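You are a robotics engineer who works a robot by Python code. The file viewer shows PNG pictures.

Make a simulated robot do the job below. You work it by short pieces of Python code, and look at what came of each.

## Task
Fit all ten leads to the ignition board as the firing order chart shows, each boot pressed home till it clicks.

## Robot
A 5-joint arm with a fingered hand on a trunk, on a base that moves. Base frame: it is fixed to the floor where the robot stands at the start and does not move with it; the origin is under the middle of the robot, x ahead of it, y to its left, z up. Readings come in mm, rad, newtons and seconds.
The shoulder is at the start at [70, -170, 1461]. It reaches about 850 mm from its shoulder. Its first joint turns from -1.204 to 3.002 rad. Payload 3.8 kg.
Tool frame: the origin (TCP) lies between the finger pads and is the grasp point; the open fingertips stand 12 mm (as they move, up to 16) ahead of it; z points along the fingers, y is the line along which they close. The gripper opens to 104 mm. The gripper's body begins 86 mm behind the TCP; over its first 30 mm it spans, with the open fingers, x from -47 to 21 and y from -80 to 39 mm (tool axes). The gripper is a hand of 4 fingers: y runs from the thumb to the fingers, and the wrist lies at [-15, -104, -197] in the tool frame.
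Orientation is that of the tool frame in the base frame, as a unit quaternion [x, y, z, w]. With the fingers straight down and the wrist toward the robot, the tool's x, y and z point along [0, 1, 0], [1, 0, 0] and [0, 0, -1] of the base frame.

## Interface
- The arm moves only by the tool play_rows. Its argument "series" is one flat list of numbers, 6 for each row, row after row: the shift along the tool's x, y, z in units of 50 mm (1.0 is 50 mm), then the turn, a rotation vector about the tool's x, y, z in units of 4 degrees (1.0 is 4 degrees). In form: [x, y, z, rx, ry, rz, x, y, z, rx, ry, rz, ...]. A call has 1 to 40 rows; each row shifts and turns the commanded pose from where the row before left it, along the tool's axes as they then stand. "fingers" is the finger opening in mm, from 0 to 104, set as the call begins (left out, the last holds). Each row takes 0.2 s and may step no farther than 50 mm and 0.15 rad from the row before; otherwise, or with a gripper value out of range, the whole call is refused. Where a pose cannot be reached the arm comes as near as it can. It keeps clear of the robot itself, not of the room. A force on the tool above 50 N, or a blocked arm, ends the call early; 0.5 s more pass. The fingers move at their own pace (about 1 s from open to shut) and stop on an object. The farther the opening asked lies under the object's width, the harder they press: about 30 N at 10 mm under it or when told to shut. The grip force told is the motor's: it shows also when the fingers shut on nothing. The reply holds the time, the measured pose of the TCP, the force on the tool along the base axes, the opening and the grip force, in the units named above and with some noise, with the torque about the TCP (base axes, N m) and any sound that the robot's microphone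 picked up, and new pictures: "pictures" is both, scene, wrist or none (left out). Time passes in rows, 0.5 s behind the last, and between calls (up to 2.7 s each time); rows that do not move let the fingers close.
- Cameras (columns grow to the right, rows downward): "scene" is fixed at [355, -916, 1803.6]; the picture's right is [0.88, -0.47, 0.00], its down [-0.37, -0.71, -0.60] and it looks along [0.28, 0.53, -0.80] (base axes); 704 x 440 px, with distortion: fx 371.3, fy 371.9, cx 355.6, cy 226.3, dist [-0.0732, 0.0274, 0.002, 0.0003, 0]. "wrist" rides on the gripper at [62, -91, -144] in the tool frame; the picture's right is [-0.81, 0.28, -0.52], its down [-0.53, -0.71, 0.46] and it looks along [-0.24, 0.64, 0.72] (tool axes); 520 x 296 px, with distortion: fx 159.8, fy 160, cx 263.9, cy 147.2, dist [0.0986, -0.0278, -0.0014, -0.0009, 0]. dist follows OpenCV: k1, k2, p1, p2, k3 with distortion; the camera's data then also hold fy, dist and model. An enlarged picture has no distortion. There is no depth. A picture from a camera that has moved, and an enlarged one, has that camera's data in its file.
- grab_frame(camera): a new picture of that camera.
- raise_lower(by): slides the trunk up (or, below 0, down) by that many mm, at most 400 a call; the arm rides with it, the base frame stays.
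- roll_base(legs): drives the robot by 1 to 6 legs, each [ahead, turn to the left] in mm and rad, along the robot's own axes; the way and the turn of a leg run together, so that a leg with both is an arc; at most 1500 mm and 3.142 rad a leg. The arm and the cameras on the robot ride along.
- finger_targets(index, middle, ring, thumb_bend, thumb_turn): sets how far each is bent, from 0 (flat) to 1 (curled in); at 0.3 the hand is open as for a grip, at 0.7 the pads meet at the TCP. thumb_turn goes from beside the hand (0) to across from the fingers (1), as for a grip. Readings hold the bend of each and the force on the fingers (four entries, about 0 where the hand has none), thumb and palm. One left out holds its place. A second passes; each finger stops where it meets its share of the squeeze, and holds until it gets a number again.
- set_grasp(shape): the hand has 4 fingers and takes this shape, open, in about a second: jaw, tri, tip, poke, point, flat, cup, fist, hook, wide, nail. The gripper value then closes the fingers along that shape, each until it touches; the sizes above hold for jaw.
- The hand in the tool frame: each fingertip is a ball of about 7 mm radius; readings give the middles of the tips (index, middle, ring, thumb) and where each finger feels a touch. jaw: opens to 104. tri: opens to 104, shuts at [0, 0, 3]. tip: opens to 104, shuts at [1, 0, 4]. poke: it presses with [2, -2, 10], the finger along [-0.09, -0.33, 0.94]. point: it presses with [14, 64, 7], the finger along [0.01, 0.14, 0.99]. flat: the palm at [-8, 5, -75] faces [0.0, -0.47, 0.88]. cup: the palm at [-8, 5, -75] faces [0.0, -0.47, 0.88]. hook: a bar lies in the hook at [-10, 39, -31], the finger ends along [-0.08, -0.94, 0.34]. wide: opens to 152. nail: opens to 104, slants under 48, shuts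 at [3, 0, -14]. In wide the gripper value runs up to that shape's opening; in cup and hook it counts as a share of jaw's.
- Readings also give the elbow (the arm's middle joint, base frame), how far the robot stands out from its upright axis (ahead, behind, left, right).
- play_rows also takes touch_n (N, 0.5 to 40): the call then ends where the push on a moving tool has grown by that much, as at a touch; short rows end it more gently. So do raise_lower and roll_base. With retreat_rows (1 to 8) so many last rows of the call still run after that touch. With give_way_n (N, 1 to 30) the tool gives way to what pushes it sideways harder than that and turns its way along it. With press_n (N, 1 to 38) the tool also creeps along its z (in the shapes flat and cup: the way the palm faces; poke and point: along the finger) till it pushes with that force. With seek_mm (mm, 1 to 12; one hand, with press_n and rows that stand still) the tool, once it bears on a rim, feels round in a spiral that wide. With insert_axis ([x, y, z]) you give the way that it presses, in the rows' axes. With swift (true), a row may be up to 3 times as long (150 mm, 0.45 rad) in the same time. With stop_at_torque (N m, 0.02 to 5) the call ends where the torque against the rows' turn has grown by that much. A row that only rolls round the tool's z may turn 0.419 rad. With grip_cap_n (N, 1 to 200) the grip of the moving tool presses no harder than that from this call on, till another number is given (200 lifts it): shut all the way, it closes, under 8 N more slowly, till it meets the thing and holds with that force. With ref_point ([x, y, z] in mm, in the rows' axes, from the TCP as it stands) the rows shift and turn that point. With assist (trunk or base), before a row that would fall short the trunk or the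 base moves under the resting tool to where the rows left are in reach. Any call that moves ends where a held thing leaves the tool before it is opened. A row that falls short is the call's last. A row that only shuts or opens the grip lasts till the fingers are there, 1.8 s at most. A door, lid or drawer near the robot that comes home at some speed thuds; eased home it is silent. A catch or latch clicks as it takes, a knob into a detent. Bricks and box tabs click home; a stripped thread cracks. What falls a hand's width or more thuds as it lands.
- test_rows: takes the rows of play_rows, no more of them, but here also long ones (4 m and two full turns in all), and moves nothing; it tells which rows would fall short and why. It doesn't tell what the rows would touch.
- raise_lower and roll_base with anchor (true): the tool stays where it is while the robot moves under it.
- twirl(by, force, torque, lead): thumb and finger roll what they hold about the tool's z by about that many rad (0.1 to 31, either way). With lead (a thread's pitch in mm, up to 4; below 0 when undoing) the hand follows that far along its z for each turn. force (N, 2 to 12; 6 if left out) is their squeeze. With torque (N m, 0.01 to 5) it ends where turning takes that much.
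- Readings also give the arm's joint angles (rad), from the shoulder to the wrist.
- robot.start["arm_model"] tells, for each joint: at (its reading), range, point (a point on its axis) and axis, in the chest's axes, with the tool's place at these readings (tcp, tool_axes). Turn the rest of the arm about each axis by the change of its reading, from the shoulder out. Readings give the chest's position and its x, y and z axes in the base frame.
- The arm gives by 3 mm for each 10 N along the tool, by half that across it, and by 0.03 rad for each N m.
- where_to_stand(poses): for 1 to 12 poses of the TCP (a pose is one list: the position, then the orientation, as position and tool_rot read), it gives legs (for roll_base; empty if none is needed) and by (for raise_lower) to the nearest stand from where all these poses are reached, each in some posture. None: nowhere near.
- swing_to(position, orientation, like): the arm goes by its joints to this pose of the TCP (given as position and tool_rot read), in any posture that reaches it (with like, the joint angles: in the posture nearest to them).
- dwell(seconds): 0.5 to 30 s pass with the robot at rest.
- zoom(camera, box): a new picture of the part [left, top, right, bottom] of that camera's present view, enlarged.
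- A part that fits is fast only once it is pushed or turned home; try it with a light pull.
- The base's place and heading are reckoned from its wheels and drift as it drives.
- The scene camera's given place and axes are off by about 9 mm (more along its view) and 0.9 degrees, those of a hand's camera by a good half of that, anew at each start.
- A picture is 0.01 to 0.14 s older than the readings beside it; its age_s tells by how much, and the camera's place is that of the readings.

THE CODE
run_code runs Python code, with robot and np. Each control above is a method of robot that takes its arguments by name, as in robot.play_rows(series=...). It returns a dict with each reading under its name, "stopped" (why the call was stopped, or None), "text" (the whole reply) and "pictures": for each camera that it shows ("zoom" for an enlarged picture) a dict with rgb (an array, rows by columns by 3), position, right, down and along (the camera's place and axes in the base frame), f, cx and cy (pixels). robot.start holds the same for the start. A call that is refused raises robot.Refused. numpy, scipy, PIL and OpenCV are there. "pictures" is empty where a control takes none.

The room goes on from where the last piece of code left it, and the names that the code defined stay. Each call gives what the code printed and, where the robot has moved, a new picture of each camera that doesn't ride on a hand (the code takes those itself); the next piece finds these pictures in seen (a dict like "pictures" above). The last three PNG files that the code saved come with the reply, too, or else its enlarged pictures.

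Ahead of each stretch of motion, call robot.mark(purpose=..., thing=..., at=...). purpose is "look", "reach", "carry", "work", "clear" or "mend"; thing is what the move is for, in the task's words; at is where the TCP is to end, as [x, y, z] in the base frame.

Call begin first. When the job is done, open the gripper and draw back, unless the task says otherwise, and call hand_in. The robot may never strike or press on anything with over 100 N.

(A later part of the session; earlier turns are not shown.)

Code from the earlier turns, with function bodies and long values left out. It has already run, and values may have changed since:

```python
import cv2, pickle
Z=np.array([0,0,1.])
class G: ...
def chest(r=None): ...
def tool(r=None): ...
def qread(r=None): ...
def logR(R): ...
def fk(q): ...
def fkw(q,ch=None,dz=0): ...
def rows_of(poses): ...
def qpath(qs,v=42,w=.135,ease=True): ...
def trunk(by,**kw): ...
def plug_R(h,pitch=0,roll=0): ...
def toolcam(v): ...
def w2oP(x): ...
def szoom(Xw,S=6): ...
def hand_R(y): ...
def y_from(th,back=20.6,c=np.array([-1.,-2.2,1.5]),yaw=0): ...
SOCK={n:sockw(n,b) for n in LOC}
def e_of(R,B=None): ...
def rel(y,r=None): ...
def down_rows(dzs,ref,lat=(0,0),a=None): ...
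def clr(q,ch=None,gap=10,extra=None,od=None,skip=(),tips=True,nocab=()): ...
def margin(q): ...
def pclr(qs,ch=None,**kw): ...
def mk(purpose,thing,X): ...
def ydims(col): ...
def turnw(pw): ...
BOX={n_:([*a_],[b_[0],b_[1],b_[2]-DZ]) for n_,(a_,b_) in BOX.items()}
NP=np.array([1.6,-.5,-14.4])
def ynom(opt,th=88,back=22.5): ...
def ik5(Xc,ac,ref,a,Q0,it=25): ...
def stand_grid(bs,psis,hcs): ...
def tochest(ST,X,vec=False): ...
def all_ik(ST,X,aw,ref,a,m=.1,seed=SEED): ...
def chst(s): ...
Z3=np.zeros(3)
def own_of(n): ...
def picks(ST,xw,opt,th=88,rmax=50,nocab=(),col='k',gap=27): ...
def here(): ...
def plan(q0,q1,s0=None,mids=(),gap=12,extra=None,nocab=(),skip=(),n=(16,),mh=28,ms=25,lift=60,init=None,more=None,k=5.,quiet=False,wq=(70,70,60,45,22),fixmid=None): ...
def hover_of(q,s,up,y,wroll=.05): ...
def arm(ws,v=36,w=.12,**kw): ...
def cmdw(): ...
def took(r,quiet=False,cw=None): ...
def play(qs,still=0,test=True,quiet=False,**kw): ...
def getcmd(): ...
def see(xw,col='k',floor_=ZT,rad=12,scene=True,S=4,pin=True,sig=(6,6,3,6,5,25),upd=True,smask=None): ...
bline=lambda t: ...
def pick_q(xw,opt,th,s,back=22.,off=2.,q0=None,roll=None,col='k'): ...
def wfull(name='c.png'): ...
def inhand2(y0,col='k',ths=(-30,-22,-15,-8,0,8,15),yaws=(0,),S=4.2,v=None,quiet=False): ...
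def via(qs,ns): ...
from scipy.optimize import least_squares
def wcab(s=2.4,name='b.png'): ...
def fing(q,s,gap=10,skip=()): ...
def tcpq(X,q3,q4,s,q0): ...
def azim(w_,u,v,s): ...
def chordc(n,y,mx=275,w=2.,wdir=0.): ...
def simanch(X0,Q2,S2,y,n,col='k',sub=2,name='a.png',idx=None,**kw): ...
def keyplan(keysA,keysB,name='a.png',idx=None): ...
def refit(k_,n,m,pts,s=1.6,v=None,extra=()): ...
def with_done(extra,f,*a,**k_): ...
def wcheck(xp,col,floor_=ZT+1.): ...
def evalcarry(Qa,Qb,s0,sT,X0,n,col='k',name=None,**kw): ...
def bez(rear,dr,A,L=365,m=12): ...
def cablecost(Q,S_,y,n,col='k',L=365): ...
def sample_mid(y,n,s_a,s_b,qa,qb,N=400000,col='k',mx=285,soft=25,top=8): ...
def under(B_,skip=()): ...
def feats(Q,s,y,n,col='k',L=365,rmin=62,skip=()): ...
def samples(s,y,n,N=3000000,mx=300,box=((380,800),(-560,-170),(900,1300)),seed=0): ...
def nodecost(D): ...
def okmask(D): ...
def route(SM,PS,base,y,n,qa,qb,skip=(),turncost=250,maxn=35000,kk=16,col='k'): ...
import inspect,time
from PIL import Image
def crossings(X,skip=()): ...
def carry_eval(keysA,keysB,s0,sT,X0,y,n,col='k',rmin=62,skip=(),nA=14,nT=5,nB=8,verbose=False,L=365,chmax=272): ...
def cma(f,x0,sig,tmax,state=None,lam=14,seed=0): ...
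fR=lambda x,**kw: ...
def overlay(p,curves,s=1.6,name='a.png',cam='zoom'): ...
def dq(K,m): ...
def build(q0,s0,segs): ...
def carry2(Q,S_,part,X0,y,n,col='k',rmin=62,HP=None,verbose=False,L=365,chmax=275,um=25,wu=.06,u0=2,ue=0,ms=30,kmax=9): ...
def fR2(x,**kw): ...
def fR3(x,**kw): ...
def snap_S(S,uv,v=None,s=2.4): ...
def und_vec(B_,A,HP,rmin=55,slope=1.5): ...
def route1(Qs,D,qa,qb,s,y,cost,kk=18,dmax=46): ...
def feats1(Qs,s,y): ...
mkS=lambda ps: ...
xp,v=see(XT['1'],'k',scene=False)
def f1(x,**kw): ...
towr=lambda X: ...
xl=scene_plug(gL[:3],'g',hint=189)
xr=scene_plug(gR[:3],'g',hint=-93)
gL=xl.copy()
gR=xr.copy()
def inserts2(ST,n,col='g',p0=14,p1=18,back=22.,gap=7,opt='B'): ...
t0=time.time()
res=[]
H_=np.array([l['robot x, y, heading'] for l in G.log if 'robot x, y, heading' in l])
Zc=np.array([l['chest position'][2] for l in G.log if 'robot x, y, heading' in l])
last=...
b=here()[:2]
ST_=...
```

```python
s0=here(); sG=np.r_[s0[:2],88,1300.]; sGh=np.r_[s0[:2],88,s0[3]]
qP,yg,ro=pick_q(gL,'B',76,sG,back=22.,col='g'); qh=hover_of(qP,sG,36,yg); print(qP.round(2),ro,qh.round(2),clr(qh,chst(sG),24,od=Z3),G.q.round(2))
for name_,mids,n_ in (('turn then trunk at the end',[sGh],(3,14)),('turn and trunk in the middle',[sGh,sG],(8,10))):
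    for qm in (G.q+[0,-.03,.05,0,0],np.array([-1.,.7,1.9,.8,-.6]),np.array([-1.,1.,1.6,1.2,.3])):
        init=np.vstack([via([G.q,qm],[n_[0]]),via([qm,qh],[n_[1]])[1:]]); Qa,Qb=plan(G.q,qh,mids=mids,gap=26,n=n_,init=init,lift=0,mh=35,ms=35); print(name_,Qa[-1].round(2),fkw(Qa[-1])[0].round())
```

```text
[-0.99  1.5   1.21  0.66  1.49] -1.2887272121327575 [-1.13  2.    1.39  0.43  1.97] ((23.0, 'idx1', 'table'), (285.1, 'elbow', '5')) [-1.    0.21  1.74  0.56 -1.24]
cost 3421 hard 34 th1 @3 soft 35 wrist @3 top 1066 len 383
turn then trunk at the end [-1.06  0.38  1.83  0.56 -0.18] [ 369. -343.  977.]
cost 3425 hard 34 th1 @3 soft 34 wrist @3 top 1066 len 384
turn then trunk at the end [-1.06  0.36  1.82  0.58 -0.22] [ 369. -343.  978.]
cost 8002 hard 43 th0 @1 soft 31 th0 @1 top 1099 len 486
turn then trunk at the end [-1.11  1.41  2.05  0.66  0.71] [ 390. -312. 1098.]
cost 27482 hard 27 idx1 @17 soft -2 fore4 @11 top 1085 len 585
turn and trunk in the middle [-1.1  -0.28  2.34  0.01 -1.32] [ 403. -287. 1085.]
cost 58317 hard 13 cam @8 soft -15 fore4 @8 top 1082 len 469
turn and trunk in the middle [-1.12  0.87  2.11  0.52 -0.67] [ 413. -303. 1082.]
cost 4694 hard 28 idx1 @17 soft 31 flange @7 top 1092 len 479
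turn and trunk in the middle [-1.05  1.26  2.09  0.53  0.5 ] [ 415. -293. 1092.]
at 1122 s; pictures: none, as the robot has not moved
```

```python
qm=G.q+[0,-.03,.05,0,0]; init=np.vstack([via([G.q,qm],[3]),via([qm,qP],[14])[1:]]); Qa,Qb=plan(G.q,qP,mids=[sGh],gap=26,n=(3,14),init=init,lift=0,mh=35,ms=35)
for q in Qa: print(q.round(2),fkw(q)[0].round())
for q in Qb[::2]: print(q.round(2),fkw(q,chst(sGh))[0].round(),clr(q,chst(sGh),26,od=Z3))
assert G.pl['hard']>25 and G.pl['soft']>25
mk('reach','boot of the green lead',gL[:3]+[22,3,0])
r=arm(list(Qa),26,.13); r=turnw(88); print(here()); assert not r['stopped']
```

```text
cost 3057 hard 34 th1 @3 soft 34 fore1 @6 top 1031 len 393
[-1.01  0.2   1.75  0.59 -1.1 ] [ 379. -350.  965.]
[-1.02  0.2   1.75  0.62 -0.95] [ 373. -346.  970.]
[-1.03  0.19  1.76  0.65 -0.8 ] [ 366. -341.  975.]
[-1.01  0.31  1.74  0.67 -0.72] [351. -70. 975.] ((62.6, 'cam', 'bankL'), (52.3, 'wrist', '1'))
[-0.97  0.55  1.69  0.7  -0.51] [393. -51. 976.] ((69.4, 'cam', 'bankL'), (31.7, 'fore1', '3'))
[-0.95  0.78  1.62  0.74 -0.24] [439. -34. 979.] ((92.6, 'cam', 'bankL'), (35.1, 'fore1', '5'))
[-0.93  0.98  1.54  0.77  0.09] [487. -21. 984.] ((110.3, 'th1', 'table'), (82.6, 'fore1', '5'))
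[-0.93  1.16  1.45  0.77  0.47] [539. -10. 994.] ((123.5, 'th1', 'table'), (118.7, 'cam', '5'))
[-0.94  1.31  1.36  0.74  0.87] [ 593.    0. 1007.] ((142.7, 'th1', 'table'), (165.7, 'cam', '7'))
[-0.97  1.44  1.26  0.69  1.29] [ 648.    9. 1023.] ((165.9, 'th1', 'table'), (218.9, 'cam', '7'))
t 1123.6 stop None pos [ 367.2 -340.9  975.8] F [0.0, -0.2, -0.2] M [-0.03, 0.02, 0.01] gap 27.1 grip 0.1 hc 1477.9 psi 33.3 {'stops so far': 2}
t 1126.3 stop None pos [318.2 -81.3 975.1] F [-0.1, 1.2, 0.3] M [0.03, 0.0, 0.01] gap 27.1 grip 0.0 hc 1477.9 psi 89.5 {'stops so far': 2}
[ 107.9  -249.27   89.03 1477.9 ]
at 1126 s; pictures: scene
```

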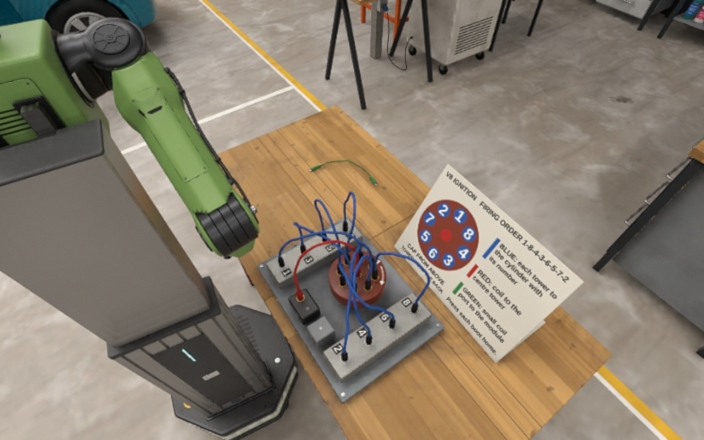

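```python
def solve6(X,aw,c,a,q0,ch=None,roll=0.,wr=1.):
    """joints and trunk shift: tool point c at X, tool vector a along aw, closing line level"""
    ch=ch or chest()
    def f(x):
        p,R=fkw(x[:5],ch,x[5]); return np.r_[p+R@c-X,200*(R@a-aw),wr*200*(R[2,1]-np.sin(np.radians(roll)))]
    s=least_squares(f,np.r_[q0,0.],x_scale=[1,1,1,1,1,300]); return s.x[:5],s.x[5],np.abs(s.fun).max()
xo=w2oP(gL); a0=plug_R(*xo[3:5])[:,0]; c=NP+[0,0,2.]; yg=y_from(-76,22,c=c)
qG,dz,er=solve6(xo[:3]-22*a0,a0,c,hand_R(yg)[:,0],qP); print(qG.round(2),dz,er,chest()[0][2]+dz)
Qb2=Qb+np.linspace(0,1,len(Qb)+1)[1:,None]*(qG-Qb[-1]); print(pclr(list(Qb2),gap=26))
r=arm(list(Qb2),32,.13,fingers=24)
qG,dz,er=solve6(xo[:3]-22*a0,a0,c,hand_R(yg)[:,0],G.q); print(dz)
r=trunk(dz+38)
xp,v=see(gL,'g',scene=False); print(xp); wfull()
```

```text
[-0.98  1.45  1.18  0.68  1.47] -172.66818568112652 4.477450632478508e-06 1305.2318143188736
((64.4, 'cam', 'bankL', 1), (35.3, 'fore1', '3', 2))
Traceback (most recent call last):
  File "code775", line 11, in <module>
    r=arm(list(Qb2),32,.13,fingers=24)
  File "code239", line 9, in arm
    else: raise Exception('no rows found')
          ^^^^^^^^^^^^^^^^^^^^^^^^^^^^^^^^
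Exception: no rows found
at 1126 s; pictures: scene
```

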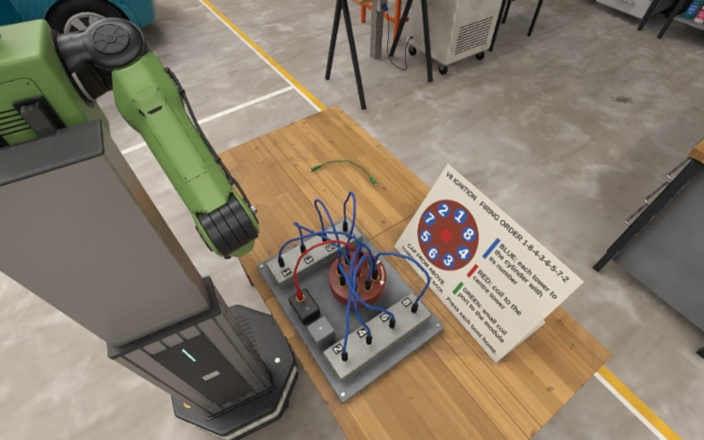

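```python
for v_,w_ in ((32,.13),(16,.06)):
    qs=qpath(list(Qb2),v=v_,w=w_); print(len(qs),robot.test_rows(series=rows_of([fk(q) for q in qs[:40]]))['text'][:900])
print(np.round(qs,2)[::3])
```

```text
16 would fall short: row 14 (row 14: the arm can't take that pose from this posture; short by 22.0 mm and 0.122 rad; no clear posture reaches the last pose from here; with assist the robot looks for a place from which the rows are in reach)
fingertips at the last pose, as now bent (base frame): [[663.0, 33.0, 1040.0], [684.0, 12.0, 1069.0], [703.0, 11.0, 1073.0], [670.0, -8.0, 1041.0]]
32 would fall short: row 14, 18, 21, 23, 25, 26, 28, 29, 30, 32 (row 14: the arm can't take that pose from this posture; short by 14.0 mm and 0.052 rad; no clear posture reaches the last pose from here; with assist the robot looks for a place from which the rows are in reach)
fingertips at the last pose, as now bent (base frame): [[663.0, 33.0, 1040.0], [684.0, 12.0, 1070.0], [703.0, 11.0, 1073.0], [670.0, -8.0, 1041.0]]
[[-1.02  0.22  1.76  0.65 -0.77]
 [-0.98  0.46  1.71  0.69 -0.6 ]
 [-0.95  0.68  1.64  0.73 -0.36]
 [-0.93  0.86  1.57  0.76 -0.09]
 [-0.92  1.    1.51  0.78  0.16]
 [-0.92  1.11  1.45  0.78  0.4 ]
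 [-0.92  1.2   1.39  0.77  0.63]
 [-0.93  1.27  1.34  0.76  0.84]
 [-0.94  1.34  1.29  0.74  1.05]
 [-0.95  1.39  1.24  0.71  1.25]
 [-0.97  1.44  1.19  0.68  1.44]]
at 1126 s; pictures: scene
```

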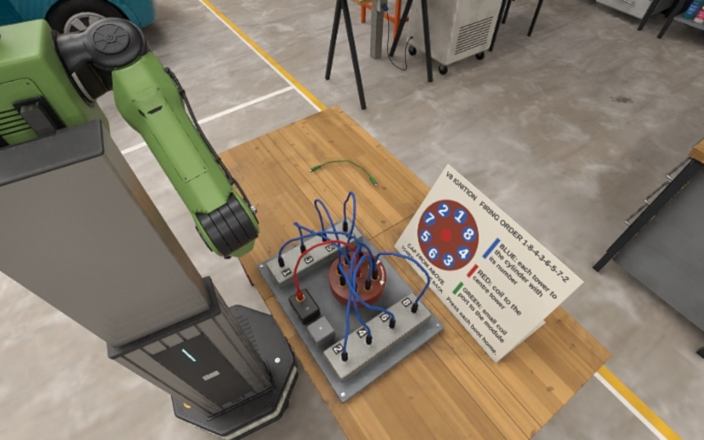

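```python
def jac6(q):
    p,R=fkw(q); J=[]
    for j in range(5): qq=np.array(q,float); qq[j]+=1e-4; p2,R2=fkw(qq); J.append(np.r_[(p2-p)/1e-4/200,logR(R2@R.T)/1e-4])
    J.append(np.r_[0,0,1.,0,0,0]); return np.array(J).T
for q in qs[::2]: J=jac6(q); print(np.round(q,2),'det %.2f'%np.linalg.det(J),'smin6 %.3f smin5 %.3f'%(np.linalg.svd(J)[1][-1],np.linalg.svd(J[:,:5])[1][-1]))
for n_ in (10,12,13,14,15,16,20,24,32): print(n_,robot.test_rows(series=rows_of([fk(q) for q in qs[:n_]]))['text'].split('\n')[0][:330])
```

```text
[-1.02  0.22  1.76  0.65 -0.77] det 0.78 smin6 0.202 smin5 0.456
[-1.    0.38  1.73  0.68 -0.67] det 1.29 smin6 0.322 smin5 0.466
[-0.97  0.53  1.69  0.7  -0.53] det 1.79 smin6 0.421 smin5 0.481
[-0.95  0.68  1.64  0.73 -0.36] det 2.22 smin6 0.483 smin5 0.495
[-0.94  0.81  1.59  0.75 -0.18] det 2.55 smin6 0.509 smin5 0.509
[-0.93  0.91  1.55  0.77 -0.01] det 2.77 smin6 0.506 smin5 0.520
[-0.92  1.    1.51  0.78  0.16] det 2.92 smin6 0.494 smin5 0.529
[-0.92  1.07  1.47  0.78  0.32] det 3.01 smin6 0.480 smin5 0.536
[-0.92  1.14  1.43  0.78  0.48] det 3.07 smin6 0.466 smin5 0.543
[-0.92  1.2   1.39  0.77  0.63] det 3.09 smin6 0.452 smin5 0.548
[-0.92  1.25  1.36  0.76  0.77] det 3.10 smin6 0.438 smin5 0.553
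[-0.93  1.29  1.32  0.75  0.91] det 3.09 smin6 0.425 smin5 0.558
[-0.94  1.34  1.29  0.74  1.05] det 3.06 smin6 0.412 smin5 0.563
[-0.95  1.38  1.25  0.72  1.19] det 3.03 smin6 0.400 smin5 0.567
[-0.96  1.41  1.22  0.7   1.32] det 2.98 smin6 0.389 smin5 0.571
[-0.97  1.44  1.19  0.68  1.44] det 2.93 smin6 0.378 smin5 0.575
10 every row is in reach
12 every row is in reach
13 every row is in reach
14 would fall short: row 14 (row 14: the arm can't take that pose from this posture; short by 14.0 mm and 0.052 rad; no clear posture reaches the last pose from here; it does with the tool turned by [-0.262, -0.035, 0.017] rad about the base axes; with assist the robot looks for a place from which the rows are in reach)
15 would fall short: row 14 (row 14: the arm can't take that pose from this posture; short by 14.0 mm and 0.052 rad; no clear posture reaches the last pose from here; it does with the base -200.0 mm ahead and 0.0 to the left and the trunk moved by -150.0; it does with the tool turned by [0.262, 0.017, -0.017] rad about the base axe
16 would fall short: row 14 (row 14: the arm can't take that pose from this posture; short by 14.0 mm and 0.052 rad; no clear posture reaches the last pose from here; it does with the base -200.0 mm ahead and 0.0 to the left and the trunk moved by -150.0; it does with the tool turned by [0.524, 0.035, -0.07] rad about the base axes
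20 would fall short: row 14, 18 (row 14: the arm can't take that pose from this posture; short by 14.0 mm and 0.052 rad; no clear posture reaches the last pose from here; with assist the robot looks for a place from which the rows are in reach)
24 would fall short: row 14, 18, 21, 23 (row 14: the arm can't take that pose from this posture; short by 14.0 mm and 0.052 rad; no clear posture reaches the last pose from here; with assist the robot looks for a place from which the rows are in reach)
32 would fall short: row 14, 18, 21, 23, 25, 26, 28, 29, 30, 32 (row 14: the arm can't take that pose from this posture; short by 14.0 mm and 0.052 rad; no clear posture reaches the last pose from here; with assist the robot looks for a place from which the rows are in reach)
at 1126 s; pictures: scene
```

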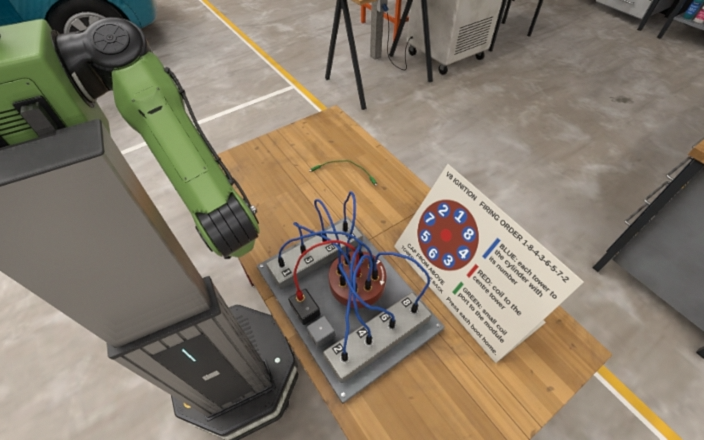

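```python
qs=qpath(list(Qb2),v=32,w=.13)
for dzz in (-8,-15,-25,-40,8):
    P_=[(fk(q)[0]+[0,0,dzz*(i+1)/len(qs)],fk(q)[1]) for i,q in enumerate(qs)]; print(dzz,robot.test_rows(series=rows_of(P_))['text'].split('\n')[0][:200])
cw=getcmd(); print(cw[0]-cmdw()[0],logR(cw[1]@cmdw()[1].T),G.q-qread(),G.last['trunk travel left (down, up)'])
```

```text
-8 would fall short: row 15 (row 15: the arm can't take that pose from this posture; short by 10.0 mm and 0.052 rad; no clear posture reaches the last pose from here; with assist the robot looks for a pl
-15 would fall short: row 5, 7, 8, 9, 10, 11, 12, 13, 14, 15, 16 (row 5: the arm can't take that pose from this posture; short by 9.0 mm and 0.035 rad; no clear posture reaches the last pose from here; wi
-25 would fall short: row 4, 8, 9, 10, 11, 12, 13, 14, 15, 16 (row 4: the arm can't take that pose from this posture; short by 9.0 mm and 0.035 rad; no clear posture reaches the last pose from here; it do
-40 would fall short: row 3, 11 (row 3: the arm can't take that pose from this posture; short by 10.0 mm and 0.035 rad; no clear posture reaches the last pose from here; with assist the robot looks for a 
8 would fall short: row 3, 4, 5, 6, 7, 8, 9, 10, 11, 12, 13, 14, 15, 16 (row 3: the arm can't take that pose from this posture; short by 34.0 mm and 0.105 rad; no clear posture reaches the last pose fro
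[-0.42  0.02 -0.16] [0. 0. 0.] [ 0.    0.   -0.01  0.    0.  ] [-929.0, 11.0]
at 1126 s; pictures: scene
```

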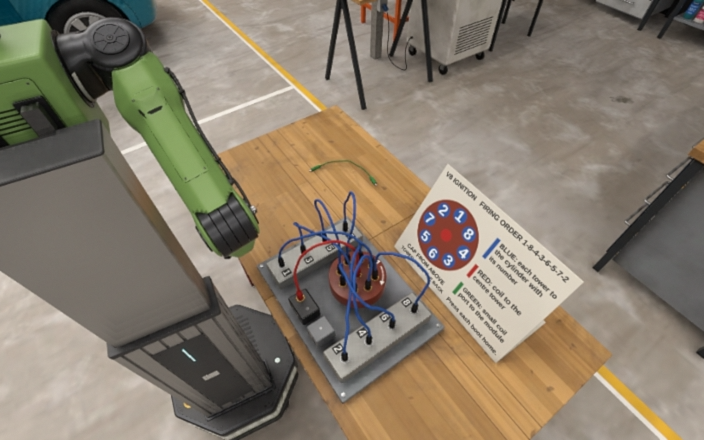

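```python
def okp(P_): return 'every row is in reach' in robot.test_rows(series=rows_of(P_))['text']
P_=[]; trim=[]; d0=0.
for i,q in enumerate(qs):
    p_,R_=fk(q); good=[d for d in d0+np.arange(-6,6.1,1.) if okp(P_+[(p_+[0,0,d],R_)])]
    if not good: print('stuck at',i); break
    d0=float(np.median(good)); trim.append(d0); P_.append((p_+[0,0,d0],R_)); print(i,np.round(q,2),good[0],good[-1],len(good))
```

```text
0 [-1.02  0.27  1.75  0.66 -0.75] -6.0 4.0 11
1 [-0.99  0.4   1.72  0.68 -0.65] -7.0 1.0 9
2 [-0.97  0.56  1.68  0.7  -0.5 ] -7.0 1.0 9
3 [-0.95  0.7   1.64  0.73 -0.34] -6.0 1.0 8
4 [-0.93  0.83  1.59  0.75 -0.15] -3.5 2.5 7
5 [-0.92  0.93  1.54  0.77  0.03] -4.5 1.5 7
6 [-0.92  1.02  1.49  0.78  0.21] -4.5 1.5 7
7 [-0.92  1.1   1.45  0.78  0.38] -5.5 0.5 7
8 [-0.92  1.17  1.41  0.78  0.55] -4.5 1.5 7
9 [-0.92  1.22  1.37  0.77  0.7 ] -5.5 0.5 7
10 [-0.93  1.27  1.34  0.76  0.85] -6.5 0.5 8
11 [-0.93  1.32  1.3   0.74  1.  ] -6.0 1.0 8
12 [-0.94  1.36  1.26  0.73  1.15] -7.5 -0.5 8
13 [-0.96  1.4   1.23  0.71  1.29] -8.0 -1.0 8
14 [-0.97  1.43  1.2   0.69  1.4 ] -7.5 0.5 9
15 [-0.98  1.45  1.18  0.68  1.47] -7.5 -0.5 8
at 1126 s; pictures: scene
```

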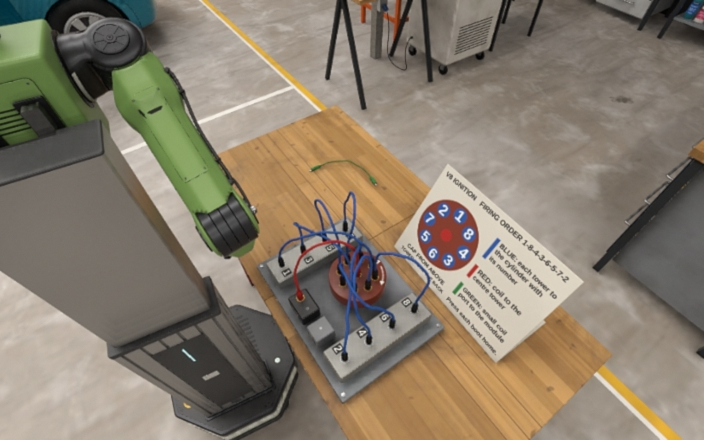

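```python
tr_=np.interp(np.arange(len(qs)),[0,2,7,15],[-1,-2,-2,-4]); P_=[(fk(q)[0]+[0,0,d],fk(q)[1]) for q,d in zip(qs,tr_)]; assert okp(P_)
r=took(robot.play_rows(series=rows_of(P_),fingers=23)); print(r['text'].split('\n')[0],G.q.round(2),qread().round(2),(getcmd()[0]-cmdw()[0]).round(1))
qG,dz,er=solve6(xo[:3]-22*a0,a0,c,hand_R(yg)[:,0],G.q); print(dz)
r=trunk(dz+40)
xp,v=see(gL,'g',scene=False); print(xp); wfull()
```

```text
t 1130.1 stop None pos [ 665.2   12.6 1023.2] F [0.1, -0.2, -0.8] M [-0.01, 0.01, -0.01] gap 21.3 grip 0.0 hc 1477.9 psi 89.5 {'stops so far': 2}
time_s: 1130.1 [-0.98  1.44  1.19  0.66  1.46] [-0.97  1.44  1.18  0.68  1.46] [ 0.7  0.7 -1.2]
-172.68197552617121
t 1132.2 stop None pos [663.6  11.4 890.3] F [0.8, 0.0, 0.6] M [0.02, 0.0, -0.01] gap 21.3 grip 0.1 hc 1343.5 psi 89.5 {'stops so far': 2}
fit [648.14  12.42 867.35 189.18  -0.79  -6.38] sd [ 0.1  0.3  0.5  0.6  0.8 10.7] shift [] [58] 0.25
moved [ 3.4  3.4  1.7  0.7 -0.8 -6.4]
[648.14  12.42 867.35 189.18  -0.79  -6.38]
at 1132 s; pictures: scene, a.png, c.png
```

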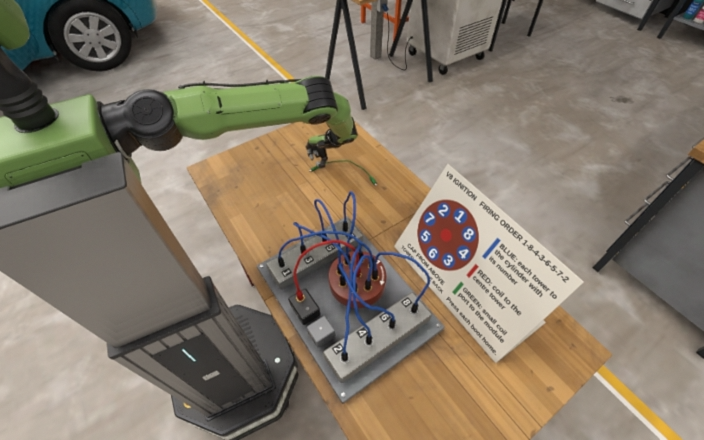

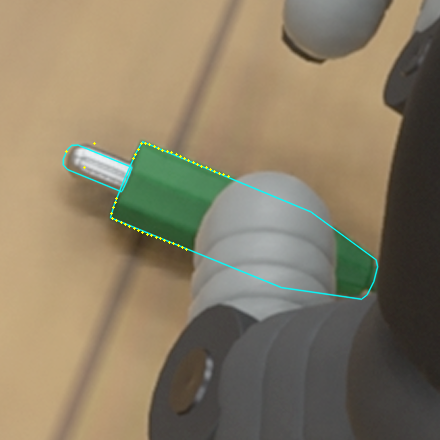

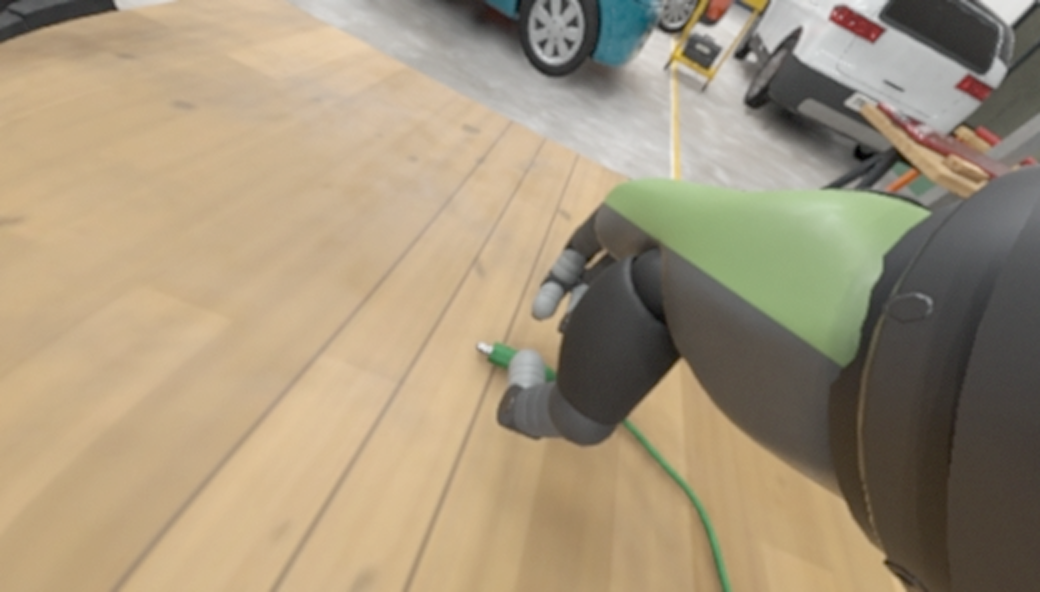

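```python
def to_cmd(xp,v):
    pc,Rc=toolcam(v); pm,Rm=cmdw(); dR=Rm@Rc.T; return pm+dR@(xp[:3]-pc),dR@plug_R(*xp[3:5])[:,0]
Xf,aw=to_cmd(np.r_[xp[:4],0,0],v); aw=aw*[1,1,0]; aw/=np.linalg.norm(aw); ft=np.array(G.last['fingertips']); print(ft,G.last['bend'])
cc=(ft[0]+ft[3])/2+[0,0,2.]; yg=y_from(-76,22,c=cc)
qG,dz,er=solve6(Xf-22*aw,aw,cc,hand_R(yg)[:,0],G.q); print((qG-G.q).round(3),dz,er,(fkw(qG)[0]-cmdw()[0]).round(1))
r=arm([qG],14,.06); Xf,aw=Xf,aw
pm,Rm=cmdw(); dz=(Xf-22*aw-(pm+Rm@cc))[2]; print(dz)
r=trunk(dz+7)
x2,y=wcheck(xp,'g')
p_,R_=tool(); ft=np.array(G.last['fingertips']); print('tips',(p_+ft[[0,3]]@R_.T).round(1))
```

```text
[[  3.   18.5 -13.1]
 [ -8.3  -2.9 -46.5]
 [-24.6  -7.1 -56.3]
 [  1.2 -18.5 -15.1]] [0.72, 0.93, 0.95, 0.5, 1.0]
[ 0.    0.02 -0.03  0.04  0.01] -42.135721779416706 4.469846759391771e-06 [6.1 2.5 7.8]
t 1132.8 stop None pos [669.7  14.8 897.4] F [-1.0, 0.2, 1.1] M [-0.01, 0.01, -0.06] gap 21.3 grip 0.1 hc 1343.5 psi 89.5 {'stops so far': 2}
-41.96478586103433
t 1133.9 stop None pos [669.9  15.2 861.8] F [-0.2, -0.3, 0.1] M [-0.02, 0.01, 0.01] gap 21.3 grip 0.0 hc 1309.1 psi 89.5 {'stops so far': 2}
fit [649.13  11.25 867.2  189.83  -0.66  -7.23] sd [0.1 0.2 0.2 0.4 0.5 3. ] shift [] [90] 0.17
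[ 21.34  -1.05  -1.19 -76.68  -0.73   0.  ]
   index back 20.8 boot outward by 7.4 side 19.3
   middle back 39.3 boot outward by 37.3 side -2.3
   thumb back 22.6 boot outward by 8.9 side -17.7
tips [[667.2  33.4 875.3]
 [675.3  -2.7 876.6]]
at 1134 s; pictures: scene, c.png
```

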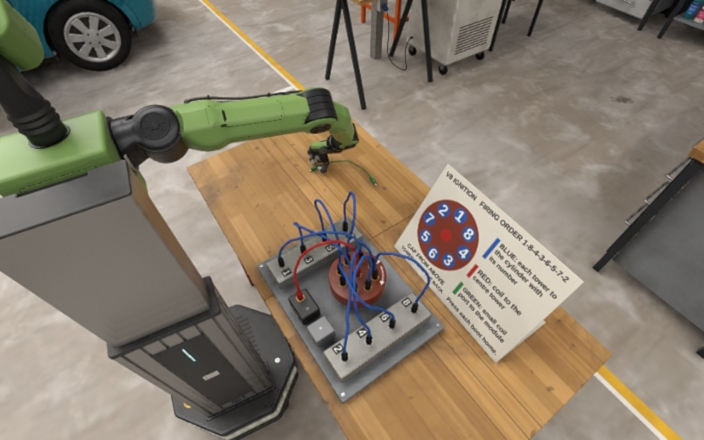

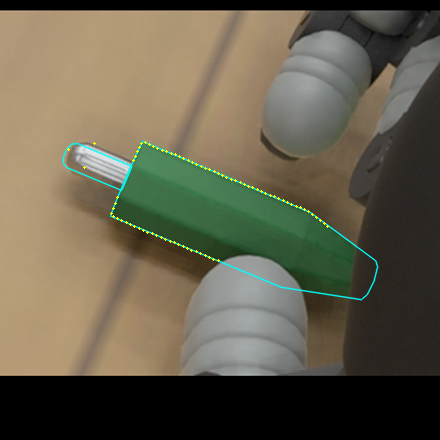

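```python
r=trunk(-8.,touch_n=2.); p_,R_=tool(); ft=np.array(G.last['fingertips']); print('tips',(p_+ft[[0,3]]@R_.T).round(1),r['touch'] if 'touch' in r else None,r['finger forces'])
x2,y=wcheck(x2,'g')
```

```text
t 1134.9 stop None pos [668.7  14.5 854.2] F [-0.4, 0.4, -0.7] M [-0.02, 0.0, -0.01] gap 21.3 grip 0.0 hc 1300.5 psi 89.5 {'stops so far': 2}
tips [[666.   32.8 867.7]
 [674.1  -3.4 869.1]] None [0.0, 0.0, 0.0, 0.0, 0.0, 0.1]
fit [647.81  12.06 867.4  190.2   -0.9   -9.42] sd [0.1 0.2 0.2 0.4 0.5 3.1] shift [] [106] 0.21
[ 23.22  -0.55  -8.41 -76.91  -1.1    0.  ]
   index back 21.1 boot outward by -0.0 side 18.6
   middle back 39.3 boot outward by 30.0 side -3.1
   thumb back 22.6 boot outward by 1.5 side -18.4
at 1135 s; pictures: scene, c.png
```

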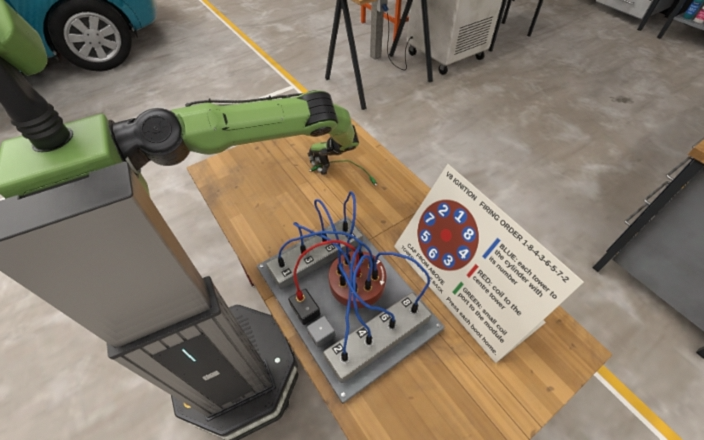

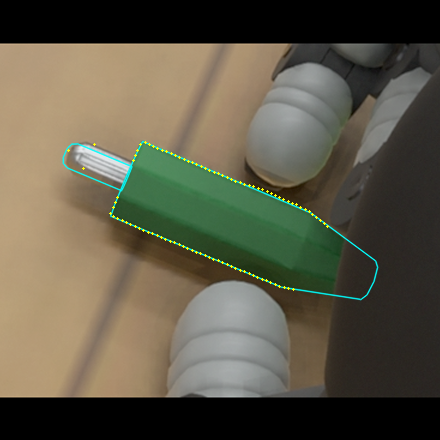

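```python
qs=down_rows([1.4],NP); r=play(qs,still=4,fingers=0,grip_cap_n=26,test=False); print(r['finger forces'],r['fingertips'],r['bend'])
y_=inhand2(y,'g',ths=(-8,0,8)); rel(y_)
```

```text
t 1136.4 stop None pos [669.2  14.9 853.5] F [0.3, 0.6, 1.9] M [0.02, 0.0, 0.01] gap 7.2 grip 12.7 hc 1300.7 psi 89.5 {'mean force': [0.24, 0.09, 1.72], 'touch': [[3.0, 5.1, -13.3], None, None, [2.8, -7.7, -14.9]], 'stops so far': 2}
[12.4, 0.0, 0.0, 0.0, 11.4, 0.0] [[4.5, 9.6, -14.6], [-7.5, -3.1, -52.3], [-25.1, -6.9, -60.1], [3.0, -13.0, -16.2]] [0.75, 0.96, 0.98, 0.5, 1.0]
in hand [ 23.5  -2.8  -9.4 -77.4  -4.  -10.7] ([82], 0.31)
   index back 20.5 boot outward by 0.9 side 11.0
   middle back 39.5 boot outward by 35.0 side -3.1
   thumb back 20.7 boot outward by 2.1 side -11.6
at 1136 s; pictures: scene, a.png
```

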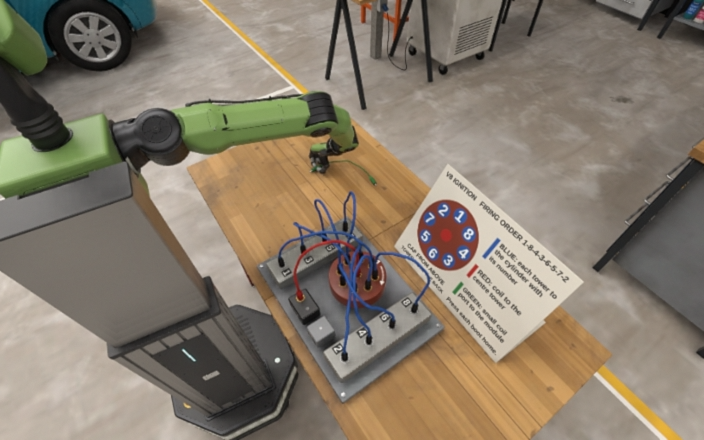

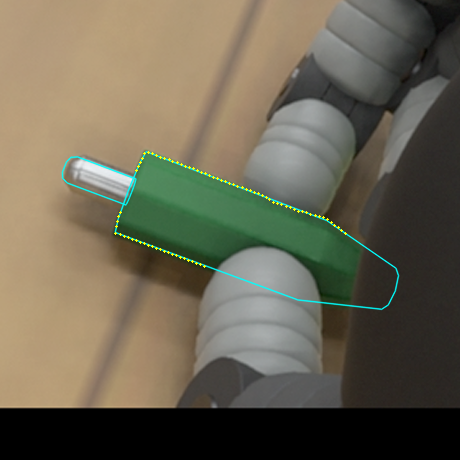

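```python
y=y_.copy(); y[5]=0
mk('carry','green lead to the small coil port',SOCK['coilS']+[10,8,20])
r=trunk(25); print(r['finger forces']); assert r['finger_gap']>4
y_=inhand2(y,'g',ths=(-8,0,8)); rel(y_)
```

```text
t 1137.4 stop None pos [669.6  15.2 876.6] F [-0.1, 0.6, 0.4] M [0.03, 0.02, -0.03] gap 6.1 grip 11.6 hc 1324.2 psi 89.5 {'touch': [[4.1, 4.6, -13.1], None, None, [2.6, -8.3, -13.6]], 'stops so far': 2}
[10.8, 0.1, 0.0, 0.0, 10.7, 0.0]
in hand [ 23.9  -3.5  -8.7 -77.8  -5.1  -9.8] ([83], 0.41)
   index back 21.3 boot outward by 0.2 side 10.7
   middle back 42.4 boot outward by 42.3 side -2.3
   thumb back 21.1 boot outward by 2.9 side -11.4
at 1137 s; pictures: scene, a.png
```

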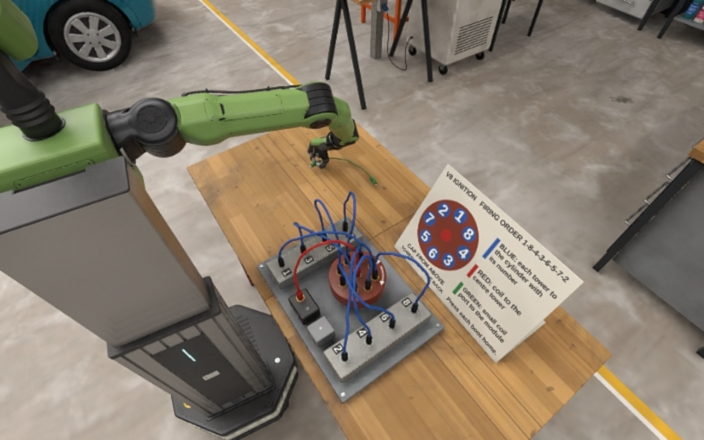

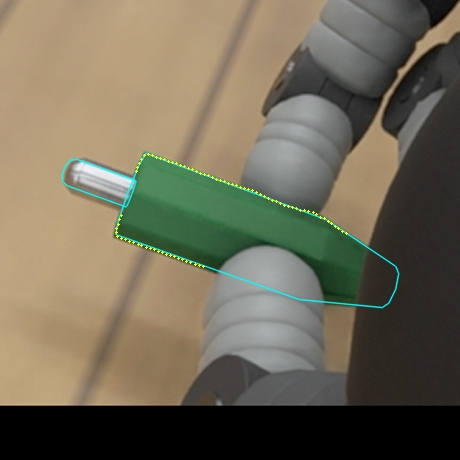

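```python
lows=[(l['time_s'],l['finger_gap'],l['finger_force']) for l in G.log if 3<l.get('finger_gap',0)<12 and 3<l.get('finger_force',0)<20]; print(lows[-25:])
r=play([G.q],still=2,fingers=0,grip_cap_n=24,test=False); print(r['finger forces'],r['fingertips'],r['bend'])
y_=inhand2(y,'g',ths=(-8,0,8)); rel(y_)
```

```text
[(190.0, 8.4, 15.7), (216.4, 9.2, 10.1), (217.8, 8.4, 9.9), (275.9, 3.9, 15.0), (437.5, 7.8, 12.2), (438.0, 7.8, 11.7), (440.3, 7.2, 12.3), (441.7, 7.1, 11.6), (444.0, 7.2, 14.6), (448.3, 10.2, 11.4), (450.2, 9.5, 11.7), (451.0, 9.5, 11.1), (451.5, 9.3, 12.1), (452.7, 9.3, 12.3), (453.8, 9.4, 12.4), (812.9, 9.4, 12.5), (871.3, 7.6, 12.0), (876.1, 7.7, 18.2), (890.7, 6.7, 18.1), (893.1, 6.6, 18.1), (898.9, 6.0, 19.0), (901.0, 5.5, 11.5), (903.1, 5.9, 12.0), (1136.4, 7.2, 12.7), (1137.4, 6.1, 11.6)]
t 1138.7 stop None pos [668.4  14.3 878.1] F [0.4, 0.3, 0.0] M [0.05, -0.01, 0.0] gap 6.1 grip 10.2 hc 1324.2 psi 89.5 {'mean force': [-0.11, 0.13, -0.06], 'touch': [[3.8, 5.2, -13.3], None, None, [3.8, -7.8, -14.0]], 'stops so far': 2}
[10.9, 0.1, 0.0, 0.0, 10.8, 0.0] [[4.1, 9.1, -13.2], [-8.6, -2.0, -59.2], [-26.1, -5.2, -66.4], [3.0, -13.0, -16.2]] [0.75, 1.0, 1.0, 0.5, 1.0]
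in hand [ 23.9  -3.5  -8.8 -77.8  -5.1  -9.8] ([83], 0.41)
   index back 21.3 boot outward by 0.2 side 10.7
   middle back 42.4 boot outward by 42.3 side -2.3
   thumb back 21.1 boot outward by 2.9 side -11.4
at 1139 s; pictures: scene, a.png
```

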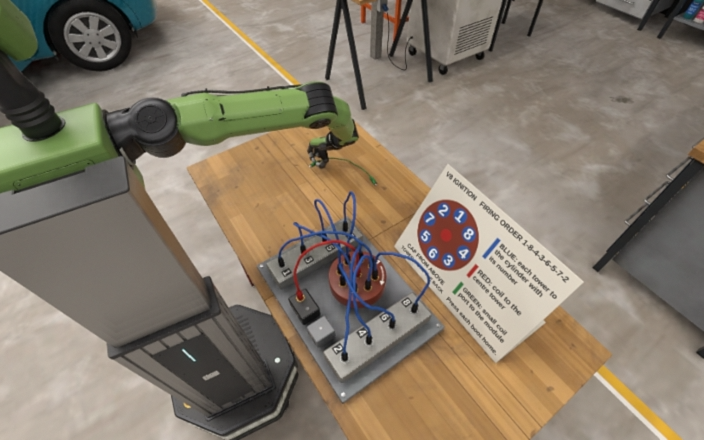

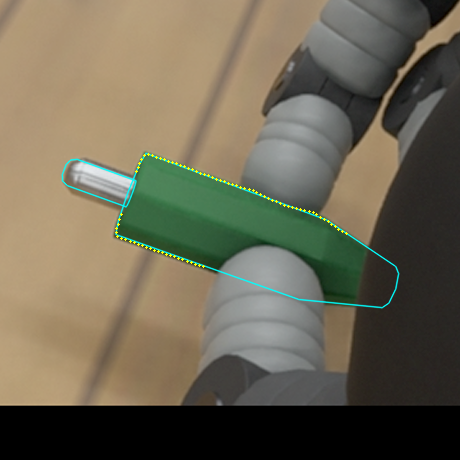

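```python
for l in G.log:
    if 436<l['time_s']<460 or 810<l['time_s']<816: print(l['time_s'],l['position'],l['finger_gap'],l['finger_force'],l.get('mean force',l['wrist_force']),l.get('heard'),l['shape'],l['finger forces'])
print([ (l['time_s'],l.get('mean force',l['wrist_force'])[2],l['finger_force'],l['finger forces'][0]) for l in G.log if l.get('heard')])
```

```text
437.5 [365.8, 236.7, 857.4] 7.8 12.2 [0.37, -0.46, 1.05] None nail [11.5, 0.0, 0.0, 0.1, 12.4, 0.0]
438.0 [365.8, 236.7, 857.4] 7.8 11.7 [0.57, -0.44, 1.41] None nail [11.5, 0.1, 0.0, 0.0, 12.3, 0.0]
439.1 [365.4, 237.1, 857.1] 7.4 26.3 [0.43, -0.62, 2.96] None nail [24.0, 0.0, 0.0, 0.0, 23.4, 0.1]
440.3 [368.3, 236.5, 881.3] 7.2 12.3 [0.6, 0.0, 0.3] None nail [14.2, 0.0, 0.1, 0.0, 13.9, 0.0]
441.7 [368.6, 236.1, 882.2] 7.1 11.6 [-0.07, 0.12, -0.27] None nail [13.3, 0.1, 0.0, 0.0, 12.3, 0.1]
444.0 [367.5, 237.2, 857.8] 7.2 14.6 [0.1, 0.5, 0.7] None nail [15.3, 0.0, 0.1, 0.0, 14.4, 0.1]
445.4 [367.5, 237.3, 857.5] 22.2 0.0 [0.2, -0.1, -0.9] None nail [0.1, 0.0, 0.0, 0.0, 0.0, 0.0]
446.2 [367.5, 235.4, 854.6] 22.0 0.1 [-0.7, 0.1, 0.7] None nail [0.0, 0.0, 0.0, 0.0, 0.9, 0.0]
448.3 [367.3, 235.8, 854.6] 10.2 11.4 [-0.05, 0.34, 0.24] None nail [10.3, 0.0, 0.0, 0.1, 10.2, 0.0]
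450.2 [367.3, 236.9, 879.7] 9.5 11.7 [0.8, -0.3, -0.4] None nail [9.9, 0.0, 0.0, 0.1, 9.9, 0.0]
451.0 [367.4, 236.6, 879.8] 9.5 11.1 [-0.07, -0.33, -0.24] None nail [10.1, 0.1, 0.0, 0.0, 10.0, 0.1]
451.5 [367.6, 236.7, 879.6] 9.3 12.1 [-0.6, -0.3, -0.1] None nail [11.0, 0.0, 0.1, 0.0, 11.1, 0.0]
452.7 [367.6, 236.7, 879.6] 9.3 12.3 [-0.15, 0.07, -0.23] None nail [11.1, 0.1, 0.0, 0.0, 11.2, 0.0]
453.8 [368.2, 235.3, 856.4] 9.4 12.4 [0.0, 0.1, -0.5] None nail [10.4, 0.0, 0.0, 0.0, 10.8, 0.0]
455.0 [368.4, 235.5, 856.4] 32.4 0.1 [0.12, 0.06, 0.22] None nail [0.0, 0.0, 0.0, 0.0, 0.2, 0.0]
456.5 [368.0, 237.0, 855.0] 10.4 25.9 [-0.04, -0.29, 0.59] None nail [13.9, 0.1, 0.0, 0.1, 14.0, 0.0]
458.0 [366.5, 237.0, 880.4] 7.7 25.9 [-0.3, -0.2, -0.5] None nail [24.4, 0.1, 0.1, 0.1, 24.6, 0.0]
810.2 [543.3, -53.7, 914.5] 26.7 0.1 [-0.5, -0.5, -1.7] None nail [0.1, 0.0, 0.1, 0.0, 0.0, 0.0]
811.4 [531.5, -71.9, 886.7] 26.7 0.0 [0.3, -0.1, -0.6] None nail [0.0, 0.1, 0.1, 0.0, 0.0, 0.0]
812.9 [530.5, -73.7, 887.5] 9.4 12.5 [-0.15, 0.11, 0.08] None nail [18.2, 0.0, 0.0, 0.0, 19.4, 0.1]
814.8 [531.0, -60.3, 886.4] 24.2 0.1 [-0.6, 0.5, -0.5] None nail [0.0, 0.0, 0.0, 0.0, 0.1, 0.0]
[(93.2, -0.1, 12.2, 0.0), (107.0, -0.7, 4.3, 0.1), (160.0, 12.87, 24.3, 10.5), (192.2, -0.6, 12.0, 0.1), (221.5, 0.0, 2.4, 0.1), (300.8, 15.5, 26.2, 25.7), (338.2, 16.9, 26.2, 25.9), (377.1, 21.9, 25.9, 25.4), (416.1, 14.5, 26.4, 27.9), (484.2, 17.72, 25.7, 25.0), (510.6, 13.17, 25.9, 23.8), (571.3, 10.24, 26.2, 27.8), (627.6, 10.79, 26.0, 23.2), (650.5, 9.9, 26.1, 24.0), (718.0, 10.09, 26.2, 27.0), (743.3, 16.26, 25.7, 25.3), (796.5, 9.53, 26.2, 25.6), (836.6, 10.81, 26.0, 27.1), (969.4, 10.29, 26.0, 25.9), (1022.4, 14.47, 26.0, 26.0), (1074.5, 17.14, 26.3, 26.1), (1115.8, 16.97, 26.1, 26.1)]
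at 1139 s; pictures: none, as the robot has not moved
```

```python
r=trunk(1452-chest()[0][2]); assert r['finger_gap']>4
pg=szoom(np.array([740,-40,940.]),5); Image.fromarray(cv2.resize(pg['rgb'],None,fx=2,fy=2,interpolation=cv2.INTER_CUBIC)).save('b.png'); wg=wcab(name='c.png')
y_=inhand2(y,'g',ths=(-8,0,8)); rel(y_)
```

```text
t 1140.8 stop None pos [ 667.3   14.9 1005. ] F [0.0, 0.0, -1.1] M [0.0, 0.01, -0.03] gap 6.2 grip 10.8 hc 1453.2 psi 89.5 {'touch': [[3.7, 4.8, -13.0], None, None, [4.3, -8.4, -13.7]], 'stops so far': 2}
in hand [ 24.5  -3.6 -11.  -85.5  -5.8 -10. ] ([80], 0.28)
   index back 21.0 boot outward by 1.9 side 10.9
   middle back 36.8 boot outward by 45.2 side -2.1
   thumb back 19.0 boot outward by 1.6 side -11.6
at 1141 s; pictures: scene, b.png, c.png, a.png
```

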